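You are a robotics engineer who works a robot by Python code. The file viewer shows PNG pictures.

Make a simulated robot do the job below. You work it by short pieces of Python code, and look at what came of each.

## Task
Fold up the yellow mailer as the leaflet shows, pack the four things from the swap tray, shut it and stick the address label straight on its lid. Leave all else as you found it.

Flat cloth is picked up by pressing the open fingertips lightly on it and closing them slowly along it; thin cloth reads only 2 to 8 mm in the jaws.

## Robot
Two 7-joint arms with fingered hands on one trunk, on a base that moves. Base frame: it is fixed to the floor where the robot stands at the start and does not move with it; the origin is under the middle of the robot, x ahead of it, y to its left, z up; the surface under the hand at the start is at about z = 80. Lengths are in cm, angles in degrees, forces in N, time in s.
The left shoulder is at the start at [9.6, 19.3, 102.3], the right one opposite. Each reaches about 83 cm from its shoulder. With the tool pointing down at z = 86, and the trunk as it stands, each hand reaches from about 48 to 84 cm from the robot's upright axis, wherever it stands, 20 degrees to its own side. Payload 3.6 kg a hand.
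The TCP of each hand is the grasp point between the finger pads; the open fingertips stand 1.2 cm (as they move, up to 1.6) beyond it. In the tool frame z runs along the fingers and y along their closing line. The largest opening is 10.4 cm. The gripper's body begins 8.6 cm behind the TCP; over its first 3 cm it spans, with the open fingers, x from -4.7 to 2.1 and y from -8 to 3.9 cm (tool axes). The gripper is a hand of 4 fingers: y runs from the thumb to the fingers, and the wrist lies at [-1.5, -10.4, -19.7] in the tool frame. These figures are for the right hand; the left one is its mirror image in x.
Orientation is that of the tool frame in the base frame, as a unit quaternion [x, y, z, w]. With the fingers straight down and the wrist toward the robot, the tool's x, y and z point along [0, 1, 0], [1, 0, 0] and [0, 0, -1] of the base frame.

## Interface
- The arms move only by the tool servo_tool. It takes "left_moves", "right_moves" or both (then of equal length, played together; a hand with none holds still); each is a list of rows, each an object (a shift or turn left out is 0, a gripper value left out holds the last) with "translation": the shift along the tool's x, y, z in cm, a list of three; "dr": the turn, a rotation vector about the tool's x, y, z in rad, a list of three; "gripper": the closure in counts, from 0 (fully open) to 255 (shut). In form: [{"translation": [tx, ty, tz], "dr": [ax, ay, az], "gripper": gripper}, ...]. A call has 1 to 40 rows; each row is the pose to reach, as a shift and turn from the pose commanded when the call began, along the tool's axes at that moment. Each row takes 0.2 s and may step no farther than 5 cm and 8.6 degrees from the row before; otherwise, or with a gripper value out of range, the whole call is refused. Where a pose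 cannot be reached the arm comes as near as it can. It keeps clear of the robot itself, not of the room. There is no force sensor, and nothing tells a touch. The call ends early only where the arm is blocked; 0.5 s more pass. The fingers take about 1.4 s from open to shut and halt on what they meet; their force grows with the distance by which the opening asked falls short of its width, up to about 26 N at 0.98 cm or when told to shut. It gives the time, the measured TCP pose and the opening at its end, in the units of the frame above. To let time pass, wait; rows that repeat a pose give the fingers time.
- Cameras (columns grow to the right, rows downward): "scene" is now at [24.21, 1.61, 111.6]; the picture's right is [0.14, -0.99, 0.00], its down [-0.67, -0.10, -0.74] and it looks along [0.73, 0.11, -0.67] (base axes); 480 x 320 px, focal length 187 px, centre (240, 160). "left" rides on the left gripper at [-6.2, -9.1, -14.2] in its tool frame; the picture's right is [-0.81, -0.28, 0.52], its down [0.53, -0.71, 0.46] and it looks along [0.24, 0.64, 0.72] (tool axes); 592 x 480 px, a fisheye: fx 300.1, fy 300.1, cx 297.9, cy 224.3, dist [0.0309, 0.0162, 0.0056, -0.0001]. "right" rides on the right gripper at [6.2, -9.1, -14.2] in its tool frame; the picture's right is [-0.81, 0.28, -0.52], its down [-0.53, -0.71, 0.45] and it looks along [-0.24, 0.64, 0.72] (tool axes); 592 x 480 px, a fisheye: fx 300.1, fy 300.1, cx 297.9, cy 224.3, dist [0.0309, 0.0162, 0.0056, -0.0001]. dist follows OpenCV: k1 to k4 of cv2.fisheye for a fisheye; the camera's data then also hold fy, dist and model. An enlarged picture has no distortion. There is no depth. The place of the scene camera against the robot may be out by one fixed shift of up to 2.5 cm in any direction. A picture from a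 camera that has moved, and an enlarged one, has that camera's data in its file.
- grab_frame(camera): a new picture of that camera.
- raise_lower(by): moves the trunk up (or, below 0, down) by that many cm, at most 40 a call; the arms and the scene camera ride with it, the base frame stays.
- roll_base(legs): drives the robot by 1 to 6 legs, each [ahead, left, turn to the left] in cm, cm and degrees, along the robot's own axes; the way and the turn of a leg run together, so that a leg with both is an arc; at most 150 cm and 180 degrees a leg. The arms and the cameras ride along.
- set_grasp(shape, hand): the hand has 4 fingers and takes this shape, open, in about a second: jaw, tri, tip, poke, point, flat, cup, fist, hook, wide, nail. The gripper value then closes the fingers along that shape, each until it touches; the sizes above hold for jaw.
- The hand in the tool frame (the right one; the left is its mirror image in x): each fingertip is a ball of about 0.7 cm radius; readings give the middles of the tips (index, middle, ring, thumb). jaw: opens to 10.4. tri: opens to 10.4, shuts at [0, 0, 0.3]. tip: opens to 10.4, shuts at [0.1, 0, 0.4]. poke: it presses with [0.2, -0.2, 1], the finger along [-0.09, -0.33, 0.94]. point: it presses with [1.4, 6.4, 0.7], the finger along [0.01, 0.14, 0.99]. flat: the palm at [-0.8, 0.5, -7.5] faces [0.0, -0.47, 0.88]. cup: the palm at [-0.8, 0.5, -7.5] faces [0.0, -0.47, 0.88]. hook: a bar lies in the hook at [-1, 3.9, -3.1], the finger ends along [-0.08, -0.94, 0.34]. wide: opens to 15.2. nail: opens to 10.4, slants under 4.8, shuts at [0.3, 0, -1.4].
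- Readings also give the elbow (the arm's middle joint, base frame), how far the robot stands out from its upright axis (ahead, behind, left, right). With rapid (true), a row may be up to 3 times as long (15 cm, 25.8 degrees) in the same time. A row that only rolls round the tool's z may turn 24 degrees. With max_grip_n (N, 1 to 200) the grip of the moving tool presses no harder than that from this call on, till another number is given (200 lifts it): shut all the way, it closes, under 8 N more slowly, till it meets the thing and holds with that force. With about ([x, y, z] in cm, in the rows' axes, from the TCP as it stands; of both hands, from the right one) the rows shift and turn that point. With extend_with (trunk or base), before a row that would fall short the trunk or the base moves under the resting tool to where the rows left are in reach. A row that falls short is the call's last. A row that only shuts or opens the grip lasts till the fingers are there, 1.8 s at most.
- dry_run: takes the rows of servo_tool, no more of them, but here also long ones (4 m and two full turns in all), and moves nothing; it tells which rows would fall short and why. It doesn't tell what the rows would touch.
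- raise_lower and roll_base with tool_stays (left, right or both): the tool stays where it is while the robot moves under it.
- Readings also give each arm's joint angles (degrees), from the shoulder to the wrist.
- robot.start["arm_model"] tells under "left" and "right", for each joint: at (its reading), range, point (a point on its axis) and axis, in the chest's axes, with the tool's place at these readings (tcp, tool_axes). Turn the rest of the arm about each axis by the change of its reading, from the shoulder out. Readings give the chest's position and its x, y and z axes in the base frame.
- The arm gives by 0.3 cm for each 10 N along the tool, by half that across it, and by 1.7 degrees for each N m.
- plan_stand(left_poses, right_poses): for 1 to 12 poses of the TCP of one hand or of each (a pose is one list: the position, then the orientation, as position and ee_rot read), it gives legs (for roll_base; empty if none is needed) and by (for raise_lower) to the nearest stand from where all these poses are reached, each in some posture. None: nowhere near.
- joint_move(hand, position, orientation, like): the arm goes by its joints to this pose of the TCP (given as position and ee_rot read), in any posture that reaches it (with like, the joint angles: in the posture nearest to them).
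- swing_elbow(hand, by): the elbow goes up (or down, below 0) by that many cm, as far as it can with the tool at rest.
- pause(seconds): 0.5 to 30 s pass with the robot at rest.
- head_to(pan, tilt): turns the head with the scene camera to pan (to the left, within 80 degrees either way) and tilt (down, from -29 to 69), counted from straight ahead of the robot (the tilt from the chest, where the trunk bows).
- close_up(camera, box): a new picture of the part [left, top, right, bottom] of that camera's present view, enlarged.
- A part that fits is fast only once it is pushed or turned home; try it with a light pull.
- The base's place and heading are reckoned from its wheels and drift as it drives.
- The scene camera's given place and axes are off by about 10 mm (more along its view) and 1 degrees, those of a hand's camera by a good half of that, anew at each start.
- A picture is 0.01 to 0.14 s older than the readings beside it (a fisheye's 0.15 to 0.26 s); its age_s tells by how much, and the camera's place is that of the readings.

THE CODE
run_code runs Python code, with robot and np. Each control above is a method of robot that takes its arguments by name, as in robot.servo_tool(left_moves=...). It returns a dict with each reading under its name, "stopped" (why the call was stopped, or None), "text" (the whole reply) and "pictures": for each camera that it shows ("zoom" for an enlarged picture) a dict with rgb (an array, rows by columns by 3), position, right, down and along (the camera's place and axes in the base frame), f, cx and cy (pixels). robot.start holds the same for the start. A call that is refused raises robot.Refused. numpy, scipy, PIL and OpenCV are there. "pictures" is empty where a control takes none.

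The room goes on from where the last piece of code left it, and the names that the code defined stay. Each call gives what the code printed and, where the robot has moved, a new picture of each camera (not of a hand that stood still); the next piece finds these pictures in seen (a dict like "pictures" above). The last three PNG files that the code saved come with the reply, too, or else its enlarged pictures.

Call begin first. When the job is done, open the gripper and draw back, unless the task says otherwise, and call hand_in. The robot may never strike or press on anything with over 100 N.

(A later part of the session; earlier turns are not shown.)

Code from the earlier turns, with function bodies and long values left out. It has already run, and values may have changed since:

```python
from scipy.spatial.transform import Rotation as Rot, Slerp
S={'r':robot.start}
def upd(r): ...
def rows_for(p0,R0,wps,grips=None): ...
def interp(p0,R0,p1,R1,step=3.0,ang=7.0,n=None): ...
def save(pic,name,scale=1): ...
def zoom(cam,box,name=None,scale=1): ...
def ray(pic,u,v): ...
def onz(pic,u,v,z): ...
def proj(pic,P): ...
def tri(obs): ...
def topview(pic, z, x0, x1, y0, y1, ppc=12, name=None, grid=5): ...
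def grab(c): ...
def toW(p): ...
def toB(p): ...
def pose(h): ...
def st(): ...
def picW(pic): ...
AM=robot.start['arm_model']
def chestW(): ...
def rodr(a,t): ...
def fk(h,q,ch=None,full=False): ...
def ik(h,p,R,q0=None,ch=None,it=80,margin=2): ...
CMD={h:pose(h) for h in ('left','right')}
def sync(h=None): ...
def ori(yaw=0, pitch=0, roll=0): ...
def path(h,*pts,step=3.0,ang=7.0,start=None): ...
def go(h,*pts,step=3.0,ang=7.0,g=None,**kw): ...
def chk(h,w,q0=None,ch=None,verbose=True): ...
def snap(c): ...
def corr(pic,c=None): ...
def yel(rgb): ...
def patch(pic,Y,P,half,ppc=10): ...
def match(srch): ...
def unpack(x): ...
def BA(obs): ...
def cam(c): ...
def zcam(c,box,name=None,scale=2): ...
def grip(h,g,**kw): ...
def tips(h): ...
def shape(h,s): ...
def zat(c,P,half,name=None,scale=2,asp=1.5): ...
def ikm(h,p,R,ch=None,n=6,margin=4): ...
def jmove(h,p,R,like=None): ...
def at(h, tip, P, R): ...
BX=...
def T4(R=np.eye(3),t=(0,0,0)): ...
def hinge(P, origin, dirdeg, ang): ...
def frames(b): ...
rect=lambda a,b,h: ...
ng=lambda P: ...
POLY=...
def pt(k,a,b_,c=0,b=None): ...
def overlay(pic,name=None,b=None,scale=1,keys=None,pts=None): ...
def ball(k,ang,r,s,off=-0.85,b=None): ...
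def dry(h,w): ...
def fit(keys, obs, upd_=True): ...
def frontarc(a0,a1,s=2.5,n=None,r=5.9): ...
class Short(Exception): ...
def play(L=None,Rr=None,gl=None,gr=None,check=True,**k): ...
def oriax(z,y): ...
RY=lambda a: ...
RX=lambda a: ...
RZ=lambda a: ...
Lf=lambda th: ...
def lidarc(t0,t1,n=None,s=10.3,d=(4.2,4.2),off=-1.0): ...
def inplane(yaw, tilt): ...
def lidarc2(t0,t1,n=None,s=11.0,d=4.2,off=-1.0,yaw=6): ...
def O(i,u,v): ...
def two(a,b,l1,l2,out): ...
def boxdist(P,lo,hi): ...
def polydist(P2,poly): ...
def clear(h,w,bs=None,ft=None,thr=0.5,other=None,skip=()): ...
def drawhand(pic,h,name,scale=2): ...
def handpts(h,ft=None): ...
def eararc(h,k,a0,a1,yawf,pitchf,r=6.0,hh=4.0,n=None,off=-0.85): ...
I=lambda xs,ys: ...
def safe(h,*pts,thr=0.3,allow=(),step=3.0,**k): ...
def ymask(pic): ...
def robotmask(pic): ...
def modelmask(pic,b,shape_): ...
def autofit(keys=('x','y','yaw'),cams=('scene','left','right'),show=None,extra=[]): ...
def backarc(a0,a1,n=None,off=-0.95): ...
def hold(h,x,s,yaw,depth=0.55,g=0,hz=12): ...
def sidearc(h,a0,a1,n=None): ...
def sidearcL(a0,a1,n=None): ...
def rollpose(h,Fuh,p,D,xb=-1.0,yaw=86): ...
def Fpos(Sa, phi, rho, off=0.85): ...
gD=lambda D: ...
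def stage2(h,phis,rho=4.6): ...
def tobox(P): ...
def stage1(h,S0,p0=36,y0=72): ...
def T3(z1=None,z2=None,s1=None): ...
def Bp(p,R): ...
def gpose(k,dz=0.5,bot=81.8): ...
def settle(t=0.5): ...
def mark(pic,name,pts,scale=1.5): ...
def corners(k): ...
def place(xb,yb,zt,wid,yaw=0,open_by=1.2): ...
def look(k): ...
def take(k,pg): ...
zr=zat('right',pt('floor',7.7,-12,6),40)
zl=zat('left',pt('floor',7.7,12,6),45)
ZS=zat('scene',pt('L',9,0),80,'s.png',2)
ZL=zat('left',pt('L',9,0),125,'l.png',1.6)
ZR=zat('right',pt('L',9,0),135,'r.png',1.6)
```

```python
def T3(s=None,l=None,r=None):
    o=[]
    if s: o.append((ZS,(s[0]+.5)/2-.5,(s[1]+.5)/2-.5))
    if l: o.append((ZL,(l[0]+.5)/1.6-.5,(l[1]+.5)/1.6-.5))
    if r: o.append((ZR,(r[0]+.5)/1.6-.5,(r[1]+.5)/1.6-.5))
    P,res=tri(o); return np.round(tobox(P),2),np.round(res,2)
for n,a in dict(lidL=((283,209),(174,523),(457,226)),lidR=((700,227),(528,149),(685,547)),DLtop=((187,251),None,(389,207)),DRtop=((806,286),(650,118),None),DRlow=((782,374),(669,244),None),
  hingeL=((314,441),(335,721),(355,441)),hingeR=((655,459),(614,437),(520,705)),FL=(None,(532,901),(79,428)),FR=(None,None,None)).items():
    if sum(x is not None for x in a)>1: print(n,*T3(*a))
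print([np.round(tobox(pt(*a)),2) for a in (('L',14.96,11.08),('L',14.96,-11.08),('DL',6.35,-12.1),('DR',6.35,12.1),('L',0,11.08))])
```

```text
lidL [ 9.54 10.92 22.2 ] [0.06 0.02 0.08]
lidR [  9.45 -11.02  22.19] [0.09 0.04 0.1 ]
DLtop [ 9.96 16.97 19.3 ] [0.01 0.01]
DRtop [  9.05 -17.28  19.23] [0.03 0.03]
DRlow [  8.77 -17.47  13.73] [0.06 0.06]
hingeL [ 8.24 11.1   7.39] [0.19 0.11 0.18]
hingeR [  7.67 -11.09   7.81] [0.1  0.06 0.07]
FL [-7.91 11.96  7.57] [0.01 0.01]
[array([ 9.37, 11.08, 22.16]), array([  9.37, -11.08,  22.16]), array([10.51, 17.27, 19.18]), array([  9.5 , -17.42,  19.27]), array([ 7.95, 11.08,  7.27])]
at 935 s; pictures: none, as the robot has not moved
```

```python
BX.update(L=-3.9,DL=-7,DR=1,T=4)
def FT(D): 
    # right-hand fingertips for ball distance D (jaw)
    return np.array([[0.6,D/2,0.35],[-1.1,D/2,0.38],[-2.75,D/2+.05,0],[0,-D/2,0.3]])
def ftH(h,D):
    f=FT(D)
    if h=='left': f[:,0]*=-1
    return f
def tuckpose(h,T,L,tau,a0=4.9,y0=8.6,lag=0,back=0):
    sg=1 if h=='left' else -1
    b=dict(BX); b.update(T=T,L=L); G=pt('T',a0,sg*y0,0,b)
    b2=dict(b); b2['T']=T-lag; M=frames(b2)['T'][:3,:3]; t=np.radians(tau)
    R=oriax(M@np.array([-np.sin(t),-sg*np.cos(t),0]),M@np.array([0,0,-1.]))
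    return at(h,[0.25*sg,0,0.35+back],G,R),b
def ikpath(h,w,q0=None):
    q,e,a=ikm(h,*w[0]) if q0 is None else ik(h,*w[0],q0); out=[(q,e,a)]
    for p,R in w[1:]:
        q,e,a=ik(h,p,R,q); out.append((q,e,a))
    return out
for h in ('left','right'):
    for tau in (15,35,55):
        ws=[tuckpose(h,T,np.interp(T,[0,100],[-3.9,-12]),tau,lag=np.interp(T,[0,50,105],[0,0,12])) for T in np.linspace(4,104,11)]
        w=[x[0] for x in ws]; bs=[x[1] for x in ws]
        o=ikpath(h,w); print(h,tau,'err',max(round(x[1],1) for x in o),max(round(x[2],1) for x in o),np.round(o[0][0]),np.round(o[-1][0]))
        clear(h,w,bs,ft=ftH(h,1.7),thr=1.5,skip=('T',))
```

```text
left 15 err 0.0 0.0 [ 92.  45. -46.  89. 104. -41.  48.] [ 64.  12.  -2.  73. 132. -67. -73.]
left 11 rows; near: {'dispenser/wrist': (-3.2, 10), 'label/wrist': (-0.0, 10)}
left 35 err 0.0 0.0 [104.  43. -53.  89.  90. -55.  54.] [ 80.  50. -66.  94.  48.  38.  30.]
left 11 rows; near: {}
left 55 err 0.0 0.0 [115.  38. -59.  87.  80. -69.  55.] [ 47.  25. -19. 110. -33.   7.  75.]
left 11 rows; near: {}
right 15 err 0.0 0.0 [ 90.  52. -47.  97.  97. -35.  59.] [ 57.  14.   2.  82. 130. -62. -72.]
right 11 rows; near: {}
right 35 err 0.0 0.0 [103.  50. -52.  97.  85. -53.  64.] [ 55.  41. -29. 101.  12.  24.  51.]
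right 11 rows; near: {}
right 55 err 0.0 0.0 [114.  44. -59.  94.  77. -70.  63.] [ 41.  22. -12. 115. -72.   5. 108.]
right 11 rows; near: {}
at 935 s; pictures: none, as the robot has not moved
```

```python
def stackpose(h,lean=22,D=9.0,z=82.9,x=0.0,y=0.0):
    sg=1 if h=='left' else -1
    R=Rot.from_euler('z',BX['yaw'],degrees=True)*Rot.from_euler('y',-lean,degrees=True)*ori(-sg*88,0)
    P=pt('floor',x,y,0); P[2]=z
    return at(h,[-0.25*sg,0,0.32],P,R)
ph,Rh=stackpose('left',x=0.1)
grip('left',gD(9.0))
w=path('left',(ph+np.array([-3,6,14]),Rh),ph+np.array([0,0,9]),ph+np.array([0,0,1.0]))
clear('left',w,thr=1.0)
ws=[tuckpose('right',T,np.interp(T,[0,100],[-3.9,-12]),17,lag=np.interp(T,[0,50,105],[0,0,12])) for T in np.linspace(4,104,17)]
wt=[x[0] for x in ws]; bt=[x[1] for x in ws]
clear('left',[(ph,Rh)]*len(bt),bt,other=wt,thr=2.0,skip=('floor',))
play(L=w,quiet=True); settle()
print(np.round([tobox(t) for t in tips('left')],2)); zat('right',pt('floor',0,0,2),60,'r.png',1.3); st()
```

```text
left at [ 45.01  13.99 102.19] err [-0.11 -0.04  0.07] 0.0 deg w 7.68
left 17 rows; near: {}
left 17 rows; near: {'table/index': (2.0, 16)}
[[-0.08 -4.52  3.8 ]
 [ 1.49 -4.56  4.5 ]
 [ 2.94 -4.46  5.41]
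 [ 0.17  4.4   4.04]]
left [53.33 -4.81 84.52] y [-0.02 -1.    0.02] z [ 0.38 -0.02 -0.93] w 7.69 jaw J [103.0, 36.0, -82.6, 104.1, 73.0, -46.9, -30.8] elb [ 33.66  31.56 103.72]
right [ 44.04 -23.97 102.93] y [ 0.87  0.5  -0.  ] z [-0. -0. -1.] w 9.8 jaw J [99.8, 68.7, -41.1, 130.5, 84.8, -84.6, 28.4] elb [ 21.31 -51.57 108.8 ]
t 940.6 base [3.68, -27.93, 17.2] trunk [-35.4, 18.2] chest [  6.34  -3.93 113.1 ]
at 941 s; pictures: scene, left, r.png
```

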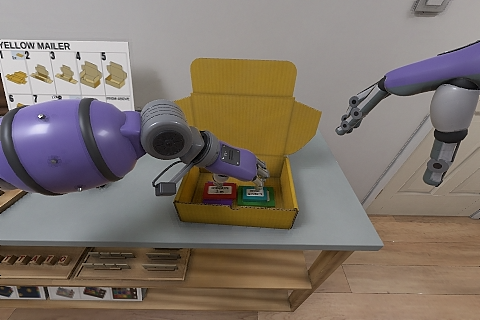

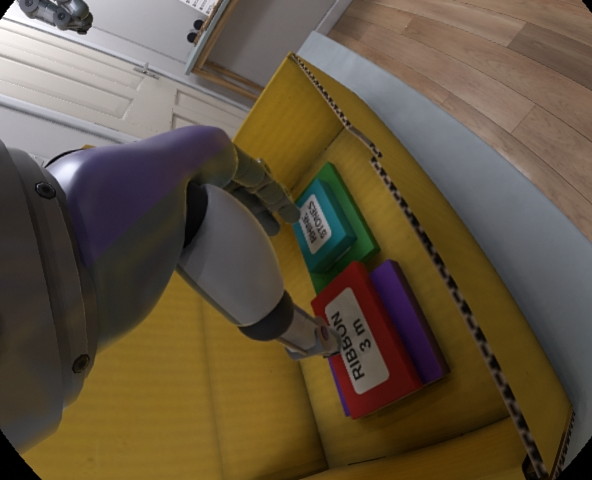

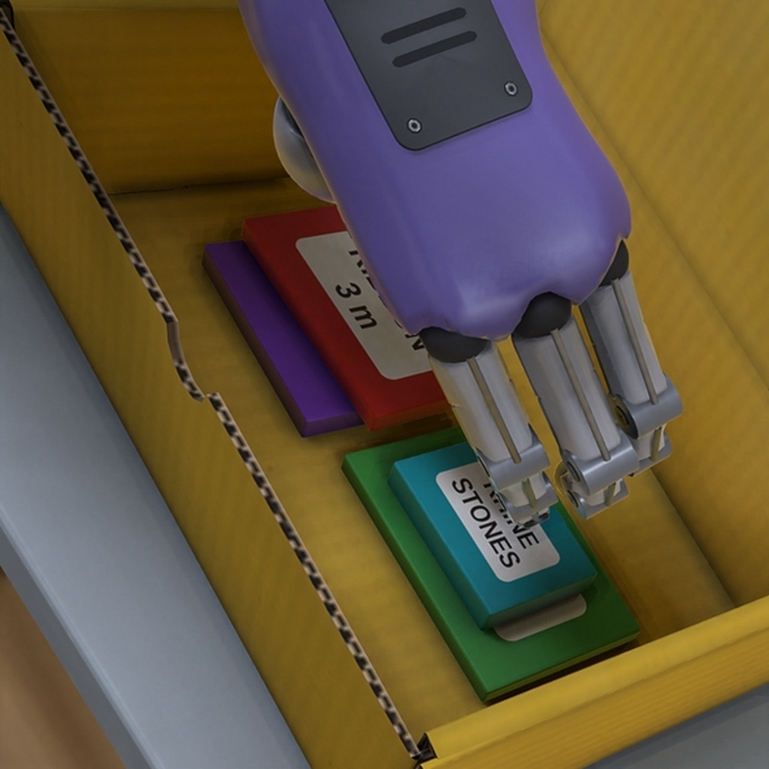

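```python
for dz in (0,-0.3,-0.55):
    go('left',ph+np.array([0,0,dz]),step=0.5,quiet=True); print(dz,np.round(pose('left')[0]-CMD['left'][0],2),np.round(tips('left')[[0,3],2],2))
(pp,Rp),_=tuckpose('right',4,-3.9,17,back=5)
w=path('right',(np.array([52,-28,107]),ori(55,35)),(pp,Rp))
clear('right',w,thr=1.5)
print(robot.dry_run(right_moves=rows_for(*CMD['right'],w+wt))['text'][:400])
play(Rr=w,gr=gD(5.0),quiet=True); settle(); st()
```

```text
0 [ 0.03 -0.15  0.24] [82.95 83.14]
left at [53.34 -4.78 83.5 ] err [-0.04 -0.09  0.51] 1.0 deg w 7.7
-0.3 [-0.04 -0.09  0.51] [83.08 83.08]
left at [53.36 -4.81 83.46] err [-0.03 -0.12  0.72] 1.2 deg w 7.26
-0.55 [-0.03 -0.12  0.72] [83.05 83.04]
right 19 rows; near: {}
every row is in reach
right fingertips at the last pose, as now bent (base frame): [[63.4, -19.7, 107.9], [65.0, -19.7, 107.6], [66.7, -20.1, 107.4], [61.6, -20.5, 96.2]]
left [53.38 -4.82 83.52] y [-0.02 -1.    0.03] z [ 0.38 -0.04 -0.92] w 7.69 jaw J [101.4, 36.1, -82.7, 103.5, 72.2, -45.1, -31.6] elb [ 33.37  31.52 103.26]
right [ 62.   -19.14 109.18] y [ 1.   -0.05 -0.04] z [ 0.04  0.96 -0.29] w 3.37 jaw J [96.7, 59.9, -52.8, 94.5, 112.8, -36.4, 47.4] elb [ 24.97 -49.09 106.33]
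t 947.5 base [3.68, -27.93, 17.2] trunk [-35.4, 18.2] chest [  6.39  -3.76 113.15]
at 948 s; pictures: scene, right, left
```

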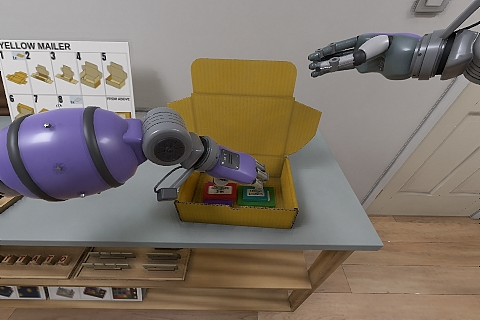

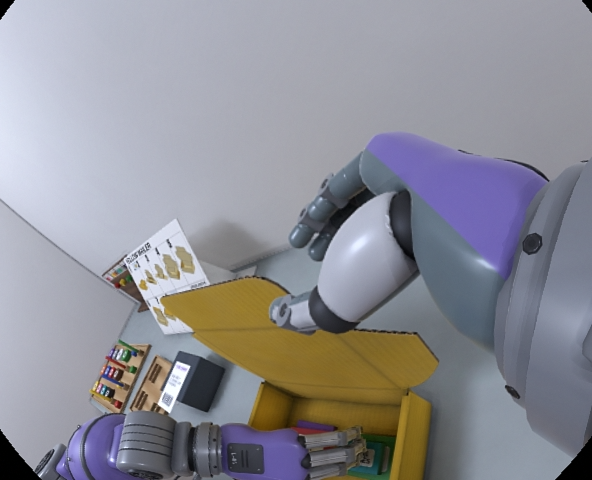

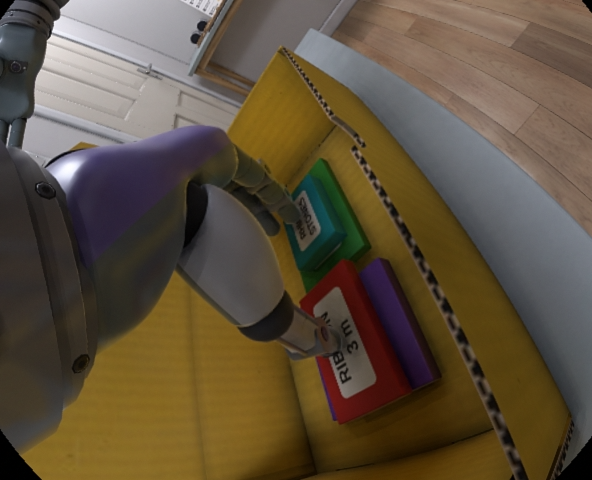

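```python
pics=autofit(('L','T'),cams=('scene','right'),show=('scene','right'))
L0=BX['L']; T0=BX['T']
```

```text
{'L': -8.17, 'T': 14.85}
at 948 s; pictures: fit.png
```

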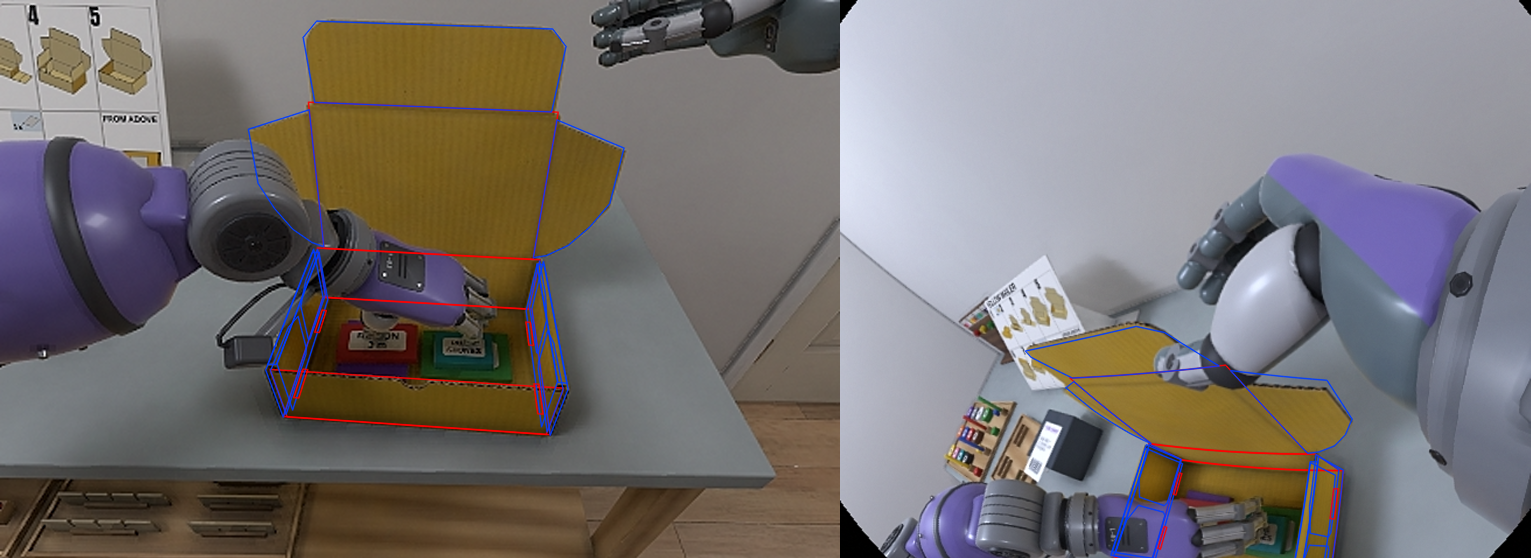

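```python
BX.update(L=-4.6,T=4)
(pp,Rp),_=tuckpose('right',4,-4.6,17)
go('right',(pp,Rp),step=1.5,quiet=True); settle()
zat('right',pt('T',4.9,-8.6),80,'r0.png',1.2)
play(Rr=[(pp,Rp)]*3,gr=255,max_grip_n=10,quiet=True); settle(); st()
zat('right',pt('T',4.9,-8.6),80,'r.png',1.2)
```

```text
left [53.46 -4.85 83.48] y [-0.02 -1.    0.04] z [ 0.38 -0.04 -0.92] w 7.59 jaw J [101.4, 36.1, -82.7, 103.5, 72.1, -45.1, -31.5] elb [ 33.6   31.39 103.27]
right [ 62.5  -14.14 107.6 ] y [ 1.   -0.05 -0.04] z [ 0.04  0.96 -0.29] w 0.0 jaw J [98.4, 55.3, -57.5, 96.6, 102.7, -31.8, 57.1] elb [ 27.38 -47.31 105.79]
t 952.4 base [3.68, -27.93, 17.2] trunk [-35.4, 18.2] chest [  6.4   -3.77 113.15]
at 952 s; pictures: scene, right, r0.png, r.png
```

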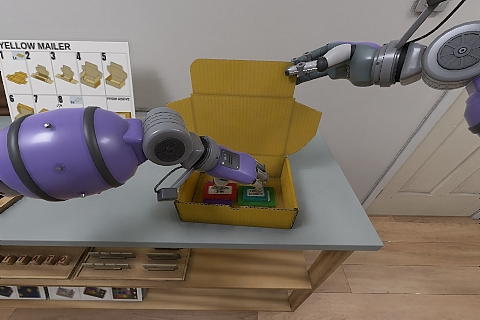

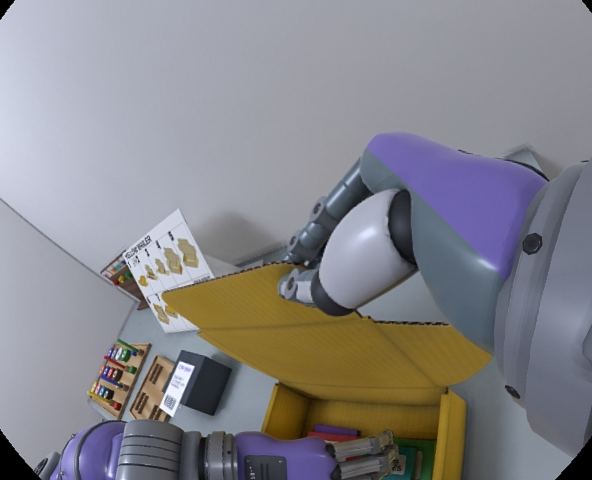

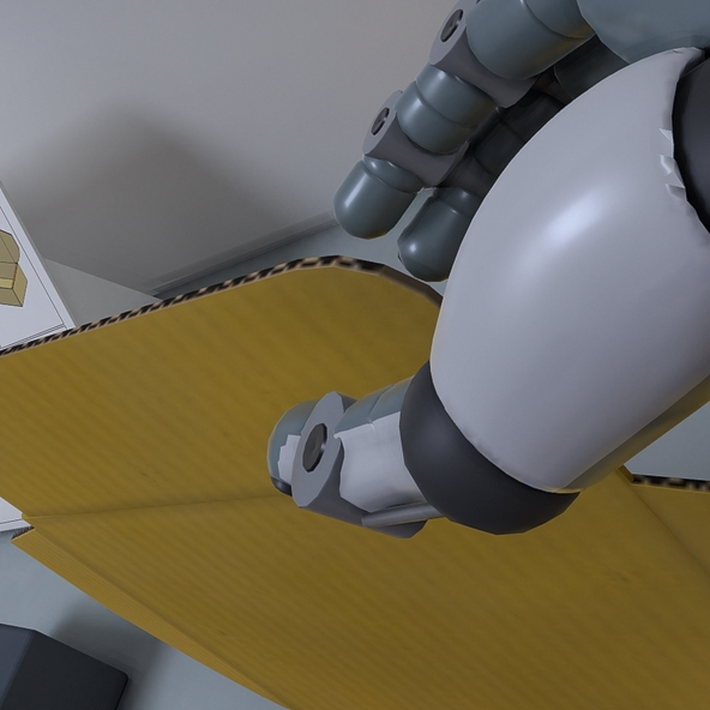

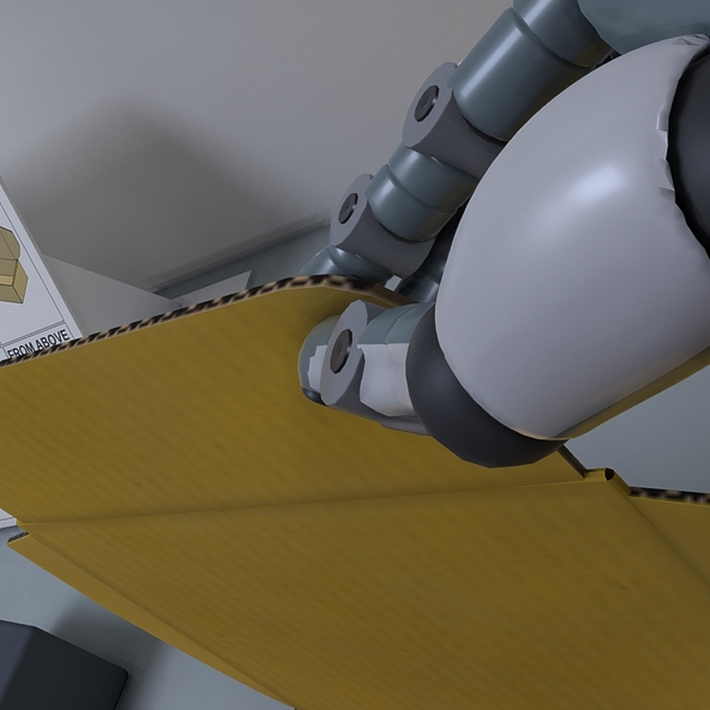

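```python
def tp(T): return tuckpose('right',T,np.interp(T,[4,100],[-4.6,-10]),17,lag=np.interp(T,[4,14,50,105],[0,-5,-3,6]))
ws=[tp(T) for T in np.arange(9,51,5)]
play(Rr=[x[0] for x in ws],quiet=True); settle(); st()
BX.update(T=49,L=-7)
pics=autofit(('L','T'),show=('scene','right'))
```

```text
right at [ 59.45 -14.26 106.86] err [-0.2  -0.36  0.69] 0.5 deg w 0.0
left [53.43 -4.84 83.48] y [-0.02 -1.    0.04] z [ 0.38 -0.04 -0.92] w 7.56 jaw J [101.4, 36.1, -82.7, 103.5, 72.1, -45.1, -31.5] elb [ 33.05  31.39 103.12]
right [ 59.44 -14.27 106.82] y [ 0.73 -0.05  0.68] z [ 0.25  0.94 -0.21] w 0.0 jaw J [61.6, 41.2, -20.4, 103.0, 118.5, -23.1, -13.7] elb [ 22.84 -42.92  92.27]
t 955.1 base [3.68, -27.93, 17.2] trunk [-35.4, 18.2] chest [  6.3  -3.9 113. ]
{'L': 0.51, 'T': 18.42}
at 955 s; pictures: scene, right, fit.png
```

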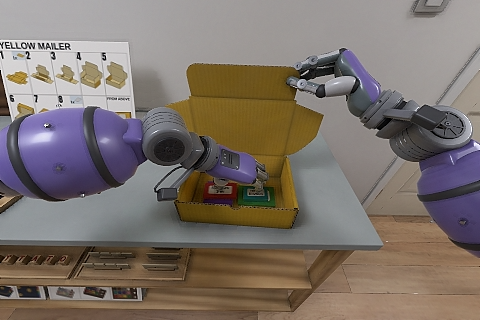

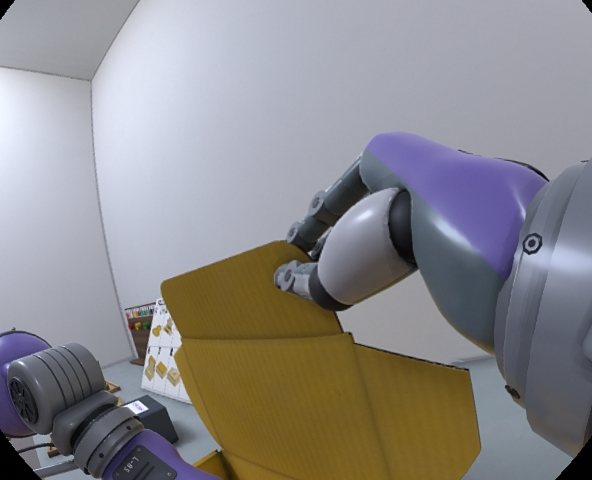

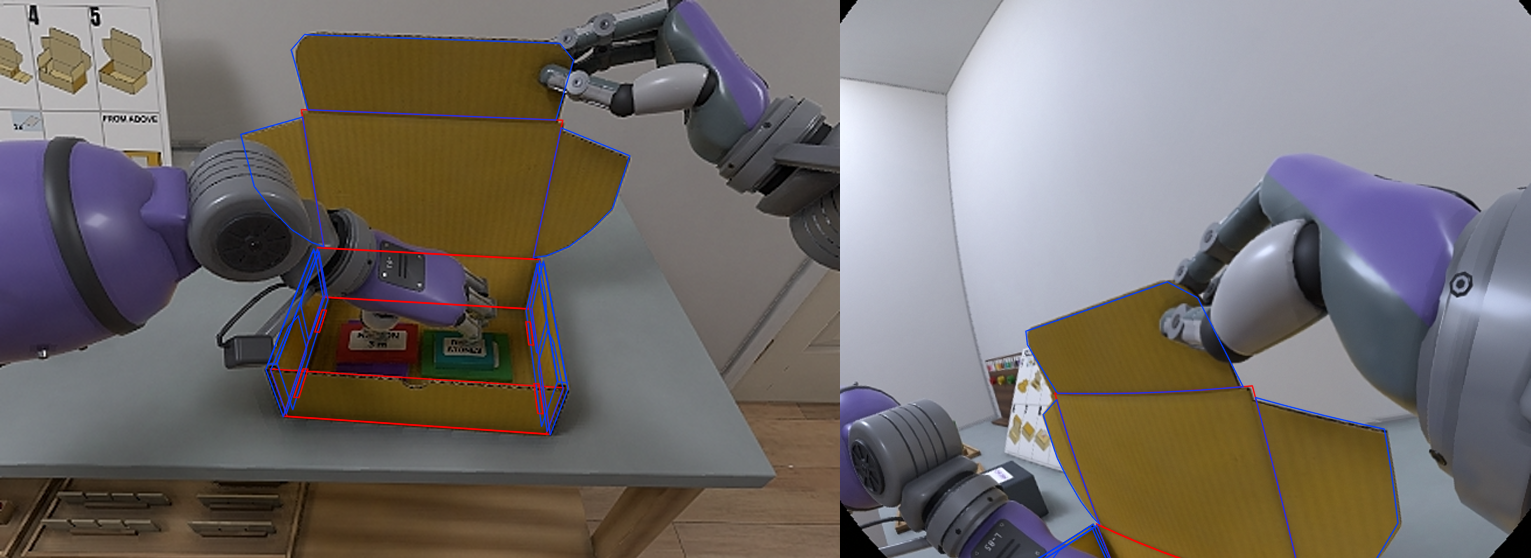

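```python
print(S['r']['right_fingertips'])
Ti=np.linalg.inv(frames(BX)['T']); print(np.round([(Ti@np.r_[t,1])[:3] for t in tips('right')],2))
zat('right',pt('T',4.9,-8.6),70,'r.png',1.3); zat('scene',pt('T',4,-9.6),28,'s.png',1.8)
```

```text
[[0.82, 1.1, 0.57], [-1.09, 0.36, 0.22], [-2.61, -0.28, -0.05], [0.36, -0.57, 0.2]]
[[  5.78  -8.46  -0.53]
 [  3.91  -9.35  -0.61]
 [  2.39 -10.05  -0.64]
 [  4.75  -8.94   0.83]]
at 955 s; pictures: r.png, s.png
```

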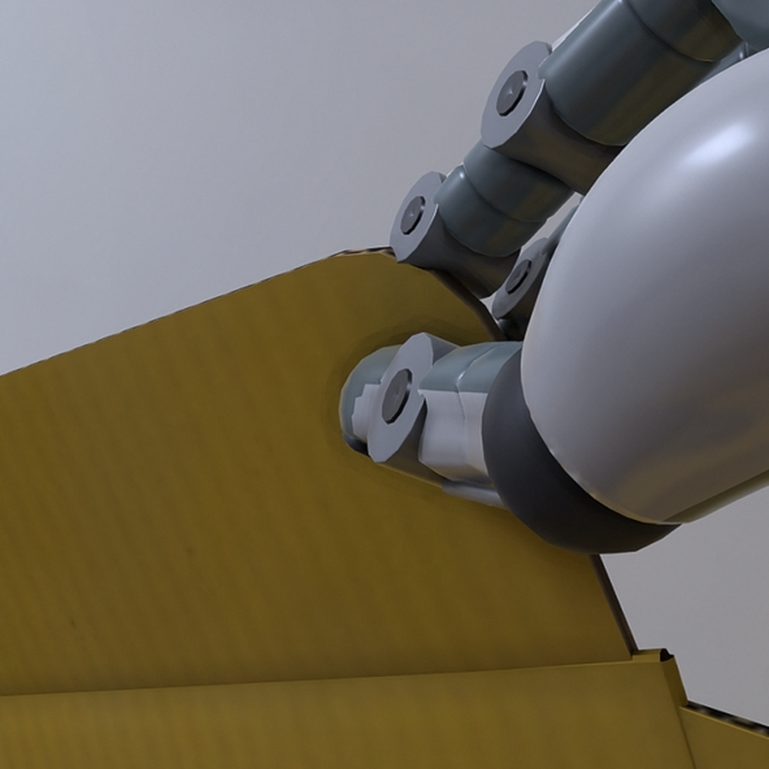

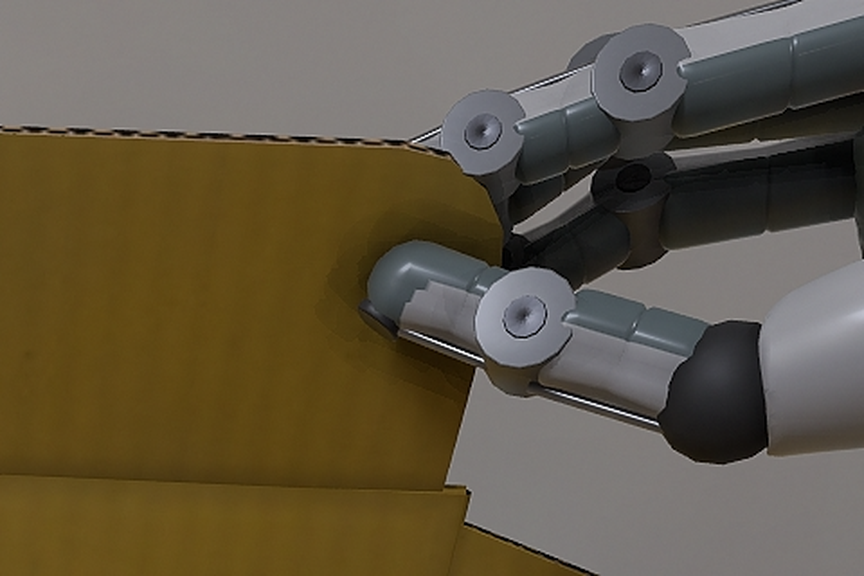

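```python
def tp(T): return tuckpose('right',T,np.interp(T,[4,100],[-4.6,-10]),17,lag=np.interp(T,[49,75,105],[-3,8,10]))
ws=[tp(T) for T in np.arange(53,78,4)]
play(Rr=[x[0] for x in ws],gr=255,max_grip_n=20,quiet=True); settle(); st()
BX.update(T=60,L=-5)
pics=autofit(('L','T'),show=('scene','right'))
Ti=np.linalg.inv(frames(BX)['T']); print(np.round([(Ti@np.r_[t,1])[:3] for t in tips('right')],2))
```

```text
right at [ 58.38 -14.26 105.16] err [-0.27 -0.41  0.92] 1.0 deg w 0.0
left [53.47 -4.88 83.46] y [-0.02 -1.    0.03] z [ 0.38 -0.04 -0.92] w 7.66 jaw J [101.4, 36.0, -82.7, 103.4, 71.9, -45.2, -31.3] elb [ 33.45  31.47 103.09]
right [ 58.4  -14.26 105.11] y [ 0.51 -0.03  0.86] z [ 0.3   0.94 -0.14] w 0.0 jaw J [54.4, 26.1, -6.6, 98.5, 124.2, -37.9, -42.6] elb [ 21.97 -36.33  87.02]
t 957.4 base [3.68, -27.93, 17.2] trunk [-35.4, 18.2] chest [  6.25  -3.88 113.01]
{'L': 2.03, 'T': 32.85}
[[  4.35  -8.52  -0.52]
 [  2.71  -9.27  -0.49]
 [  1.11 -10.16  -0.54]
 [  4.5   -9.23   0.66]]
at 957 s; pictures: scene, right, fit.png
```

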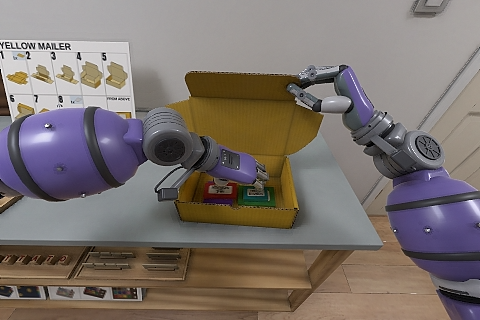

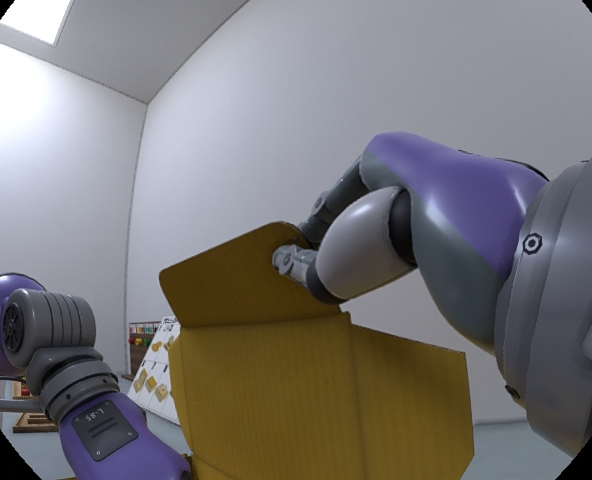

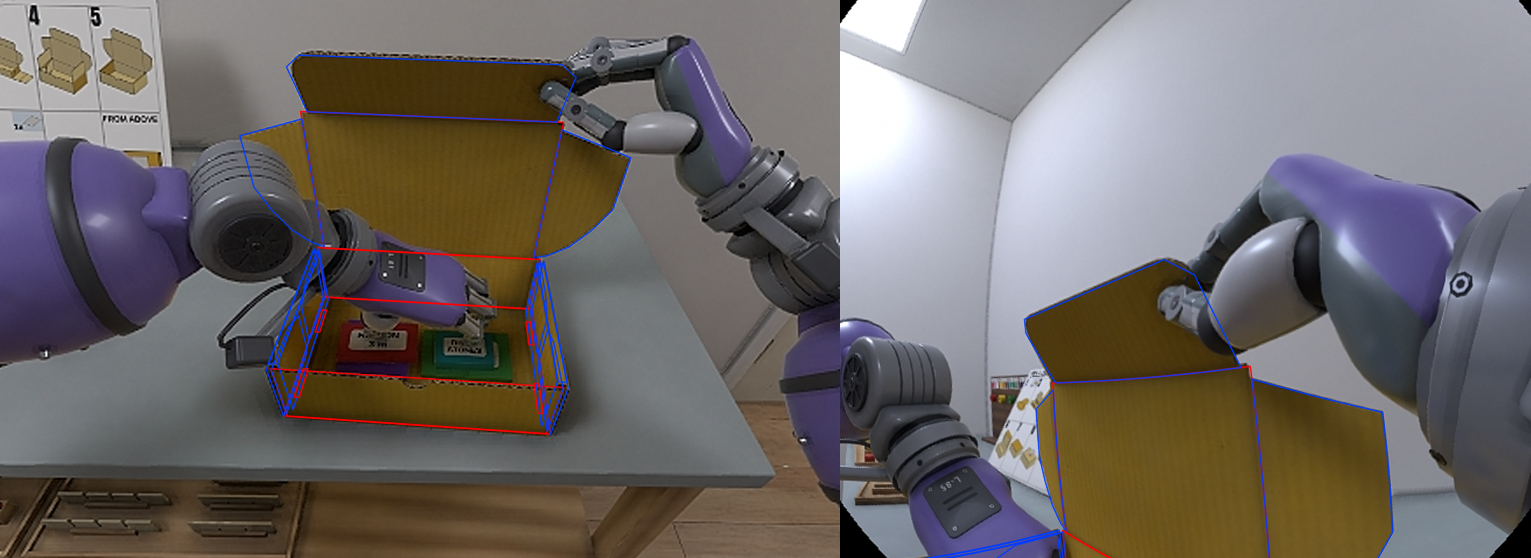

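```python
ws=[tp(T) for T in (70,62,54,46,38,30,22,14)]
play(Rr=[x[0] for x in ws],gr=[255,255,245,235,225,215,200,185],max_grip_n=10,quiet=True)
(pp,Rp),_=tuckpose('right',10,-4.6,17,back=6)
go('right',(pp,Rp),g=gD(5.0),quiet=True)
shape('right','tip'); print(S['r']['right_fingertips'])
grip('right',gD(5.0)); settle(); print(S['r']['right_fingertips'])
BX.update(T=8,L=-4.6)
pics=autofit(('L','T'),show=('scene','right')); st()
```

```text
right at [ 61.3  -19.94 109.34] err [-0.34 -0.18  0.11] 0.2 deg w 3.49
[[0.08, 5.8, 0.32], [-0.84, -0.46, -4.4], [-2.51, -0.69, -5.02], [0.03, -5.85, 0.24]]
right at [ 61.3  -19.92 109.34] err [-0.33 -0.17  0.11] 0.2 deg w 3.6
[[-0.01, 2.55, 0.44], [-0.94, -0.32, -4.65], [-2.61, -0.69, -5.53], [0.0, -2.53, 0.27]]
{'L': -4.75, 'T': 20.11}
left [53.5  -4.91 83.48] y [-0.02 -1.    0.03] z [ 0.38 -0.04 -0.92] w 7.49 jaw J [101.2, 36.0, -82.8, 103.2, 72.0, -45.0, -31.6] elb [ 33.59  31.31 103.32]
right [ 61.3  -19.92 109.34] y [ 1.   -0.05  0.06] z [ 0.07  0.95 -0.29] w 3.44 tip J [93.0, 61.9, -50.3, 96.3, 115.6, -32.9, 40.1] elb [ 23.87 -49.77 105.64]
t 964.0 base [3.68, -27.93, 17.2] trunk [-35.4, 18.2] chest [  6.27  -3.95 113.3 ]
at 964 s; pictures: scene, right, fit.png
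```

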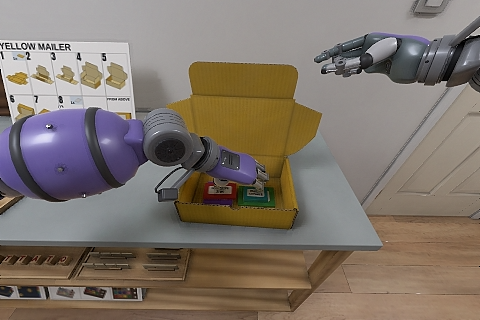

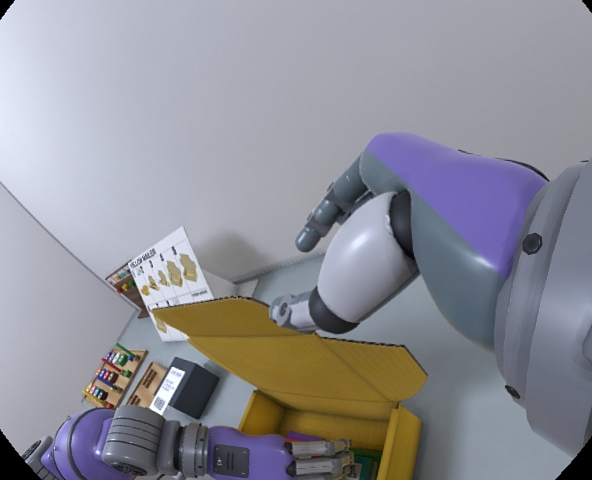

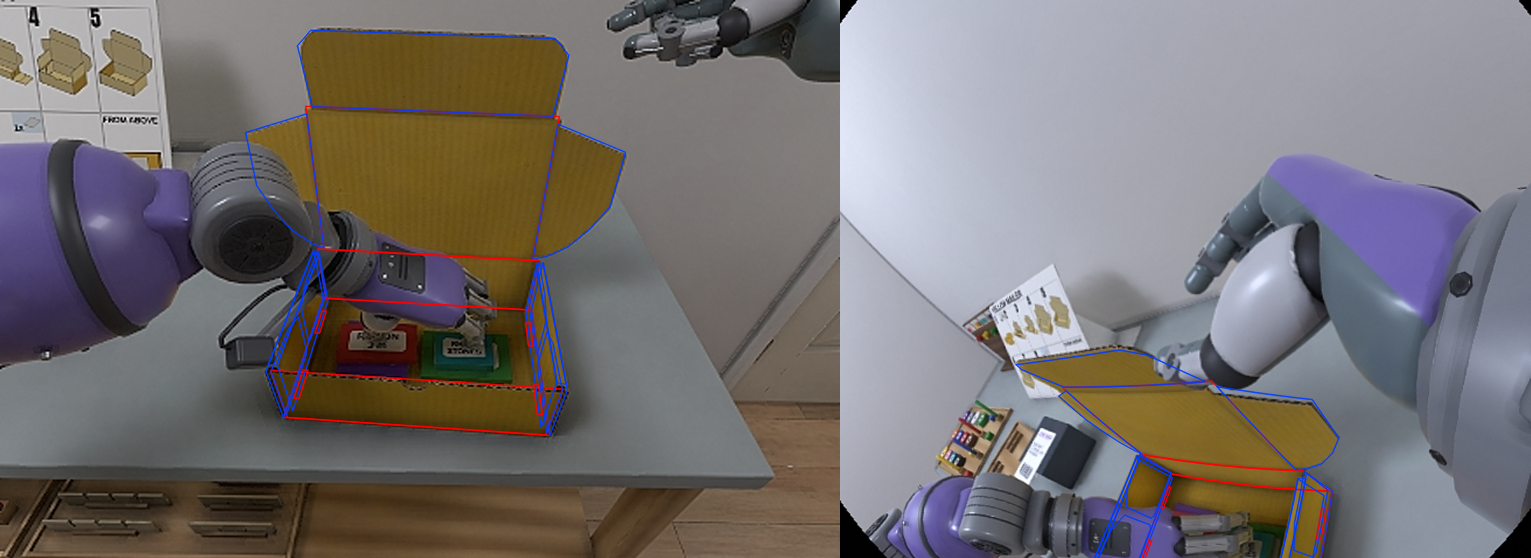

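```python
BX.update(T=18,L=-4.6)
def tp(T,back=0):
    (p,R),b=tuckpose('right',T,np.interp(T,[18,100],[-4.6,-9]),17,a0=5.2,y0=8.6,lag=np.interp(T,[18,35,70,105],[-5,-14,-6,5]),back=back)
    return (p-R.apply([0.25,0,0]),R),b
go('right',tp(18,5)[0],tp(18)[0],step=1.5,quiet=True)
play(Rr=[CMD['right']]*3,gr=255,max_grip_n=14,quiet=True)
play(Rr=[tp(T)[0] for T in np.arange(22,63,4)],quiet=True); settle(); st()
BX.update(T=55,L=-5)
pics=autofit(('L','T'),show=('scene','right'))
Ti=np.linalg.inv(frames(BX)['T']); print(np.round([(Ti@np.r_[t,1])[:3] for t in tips('right')],2))
```

```text
right at [ 58.42 -14.26 106.22] err [-0.3  -0.33  0.88] 0.7 deg w 0.17
left [53.51 -4.92 83.53] y [-0.01 -1.    0.03] z [ 0.38 -0.04 -0.92] w 7.39 jaw J [101.5, 36.0, -82.6, 103.5, 72.0, -45.2, -31.4] elb [ 33.6   31.45 103.11]
right [ 58.43 -14.29 106.2 ] y [ 0.48 -0.04  0.87] z [ 0.31  0.94 -0.13] w 0.06 tip J [55.2, 26.2, -6.4, 98.7, 125.1, -37.9, -44.0] elb [ 22.02 -36.47  87.41]
t 972.1 base [3.68, -27.93, 17.2] trunk [-35.4, 18.2] chest [  6.31  -3.84 112.99]
{'L': -1.31, 'T': 36.47}
[[  5.65  -8.74  -0.51]
 [  5.6  -15.19   1.07]
 [  4.29 -16.35   0.61]
 [  5.39  -8.93   0.71]]
at 972 s; pictures: scene, right, fit.png
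```

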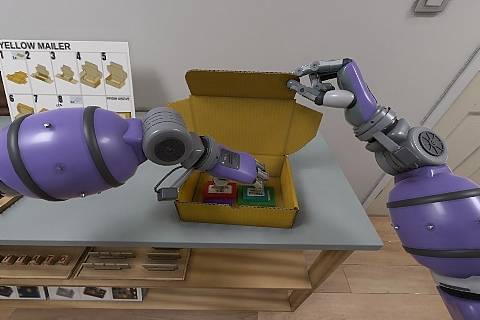

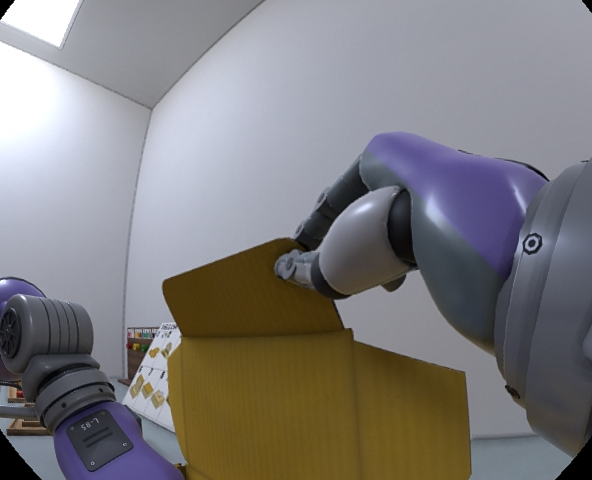

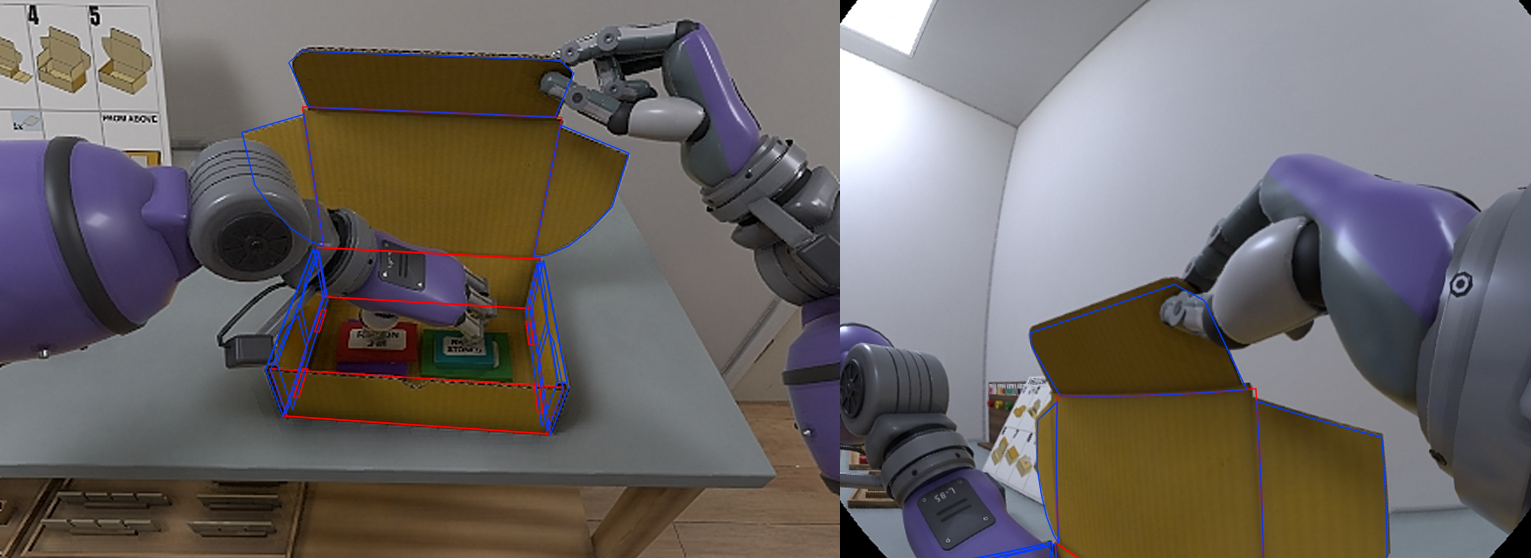

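```python
print(S['r']['right_fingertips'])
def tp2(T,back=0):
    (p,R),b=tuckpose('right',T,np.interp(T,[18,100],[-4.6,-7]),17,a0=5.4,y0=8.6,lag=np.interp(T,[62,80,110],[-7,8,18]),back=back)
    return (p-R.apply([0.25,0,0]),R),b
for T in (68,74,80):
    play(Rr=[tp2(T-3)[0],tp2(T)[0]],quiet=True); e=pose('right')[0]-CMD['right'][0]; print(T,np.round(e,2),S['r']['right_fingertips'][0],S['r']['right_fingertips'][3])
    if np.linalg.norm(e)>1.5: break
settle(); BX.update(T=55,L=-2)
pics=autofit(('L','T'),show=('scene','right'))
Ti=np.linalg.inv(frames(BX)['T']); print(np.round([(Ti@np.r_[t,1])[:3] for t in tips('right')],2))
```

```text
[[0.36, 1.17, 0.49], [-0.89, -0.18, -5.89], [-2.54, -0.37, -6.59], [0.63, -0.03, 0.2]]
right at [ 57.66 -14.31 105.76] err [-0.31 -0.43  0.81] 0.7 deg w 0.01
68 [-0.31 -0.43  0.81] [0.36, 1.17, 0.49] [0.43, -0.09, 0.25]
right at [ 57.54 -14.18 105.12] err [-0.23 -0.3   0.67] 0.2 deg w 0.02
74 [-0.23 -0.3   0.67] [0.39, 1.1, 0.51] [0.11, -0.21, 0.22]
right at [ 57.42 -14.04 104.62] err [-0.19 -0.17  0.68] 0.5 deg w 0.21
80 [-0.19 -0.17  0.68] [0.08, 0.86, 0.39] [-0.26, -0.42, 0.17]
{'L': -3.21, 'T': 67.43}
[[  5.1   -8.72  -0.78]
 [  6.01 -14.99   0.31]
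 [  4.64 -16.15   0.47]
 [  4.81  -9.02   0.49]]
at 975 s; pictures: scene, right, left, fit.png
```

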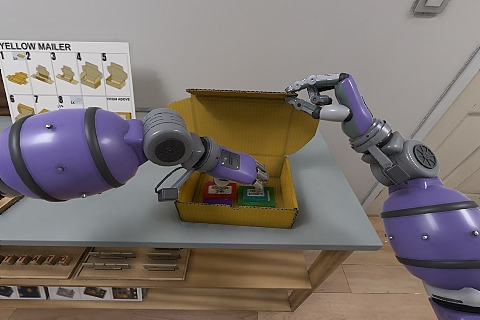

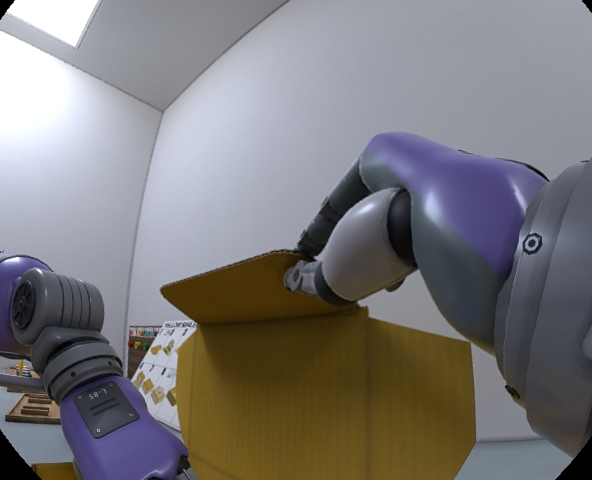

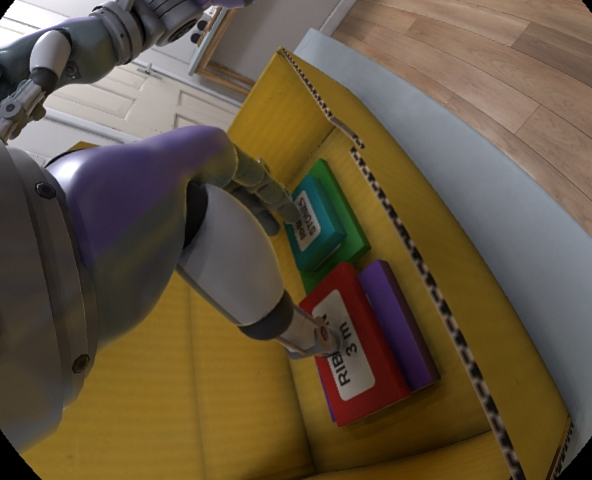

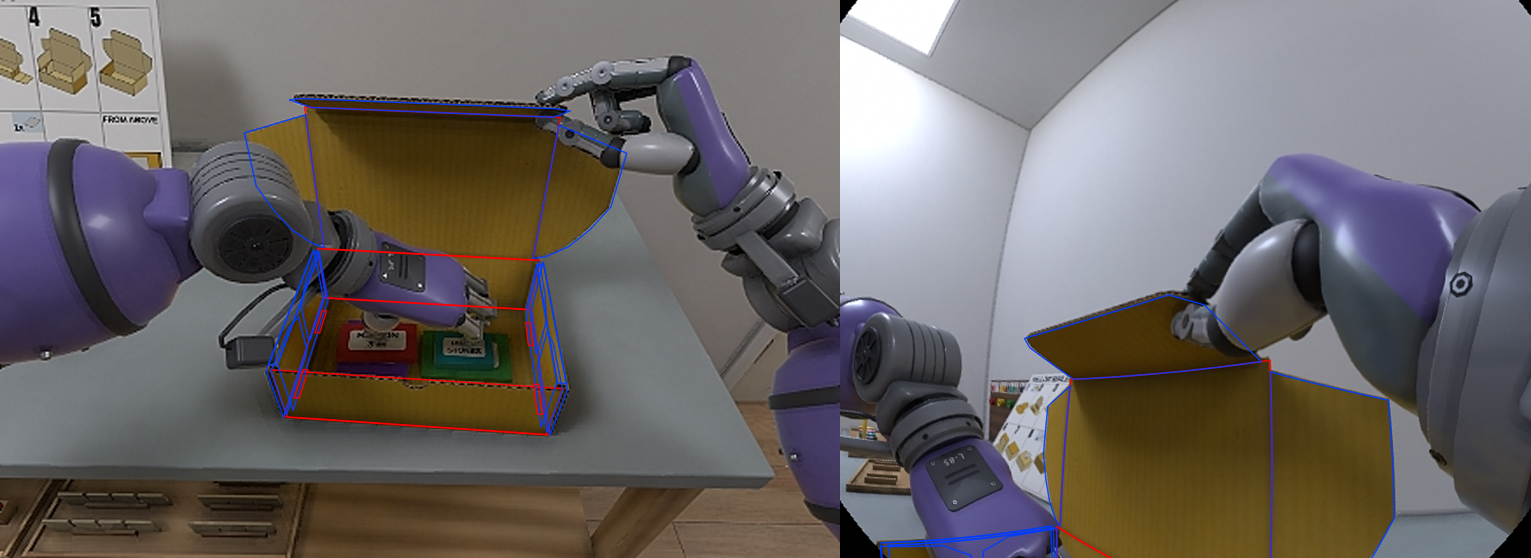

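```python
w=[tp2(T)[0] for T in np.arange(84,109,4)]
clear('right',w,[tp2(T)[1] for T in np.arange(84,109,4)],skip=('T',),thr=1.0)
play(Rr=w,quiet=True); settle(); print(np.round(pose('right')[0]-CMD['right'][0],2),S['r']['right_fingertips'][0],S['r']['right_fingertips'][3]); st()
BX.update(T=98,L=-5)
pics=autofit(('L','T'),show=('scene','right'))
Ti=np.linalg.inv(frames(BX)['T']); print(np.round([(Ti@np.r_[t,1])[:3] for t in tips('right')],2))
```

```text
right 7 rows; near: {}
right at [ 57.31 -14.12 101.75] err [-0.23 -0.26  0.42] 0.6 deg w 0.05
[-0.23 -0.26  0.41] [0.18, 0.78, 0.29] [-0.26, -0.42, 0.17]
left [53.43 -4.87 83.55] y [-0.02 -1.    0.04] z [ 0.38 -0.04 -0.92] w 7.77 jaw J [101.2, 36.0, -82.7, 103.3, 72.0, -45.0, -31.5] elb [ 33.31  31.55 103.02]
right [ 57.31 -14.12 101.74] y [ 0.14 -0.01  0.99] z [ 0.34  0.94 -0.04] w 0.05 tip J [53.7, 13.8, 2.4, 85.9, 132.2, -61.0, -76.7] elb [ 22.49 -30.84  85.31]
t 977.6 base [3.68, -27.93, 17.2] trunk [-35.4, 18.2] chest [  6.28  -3.85 113.18]
{'L': -5.4, 'T': 101.29}
[[  5.18  -8.88  -0.66]
 [  6.18 -15.09   0.16]
 [  4.88 -16.25   0.63]
 [  5.06  -9.12   0.6 ]]
at 978 s; pictures: scene, right, fit.png
```

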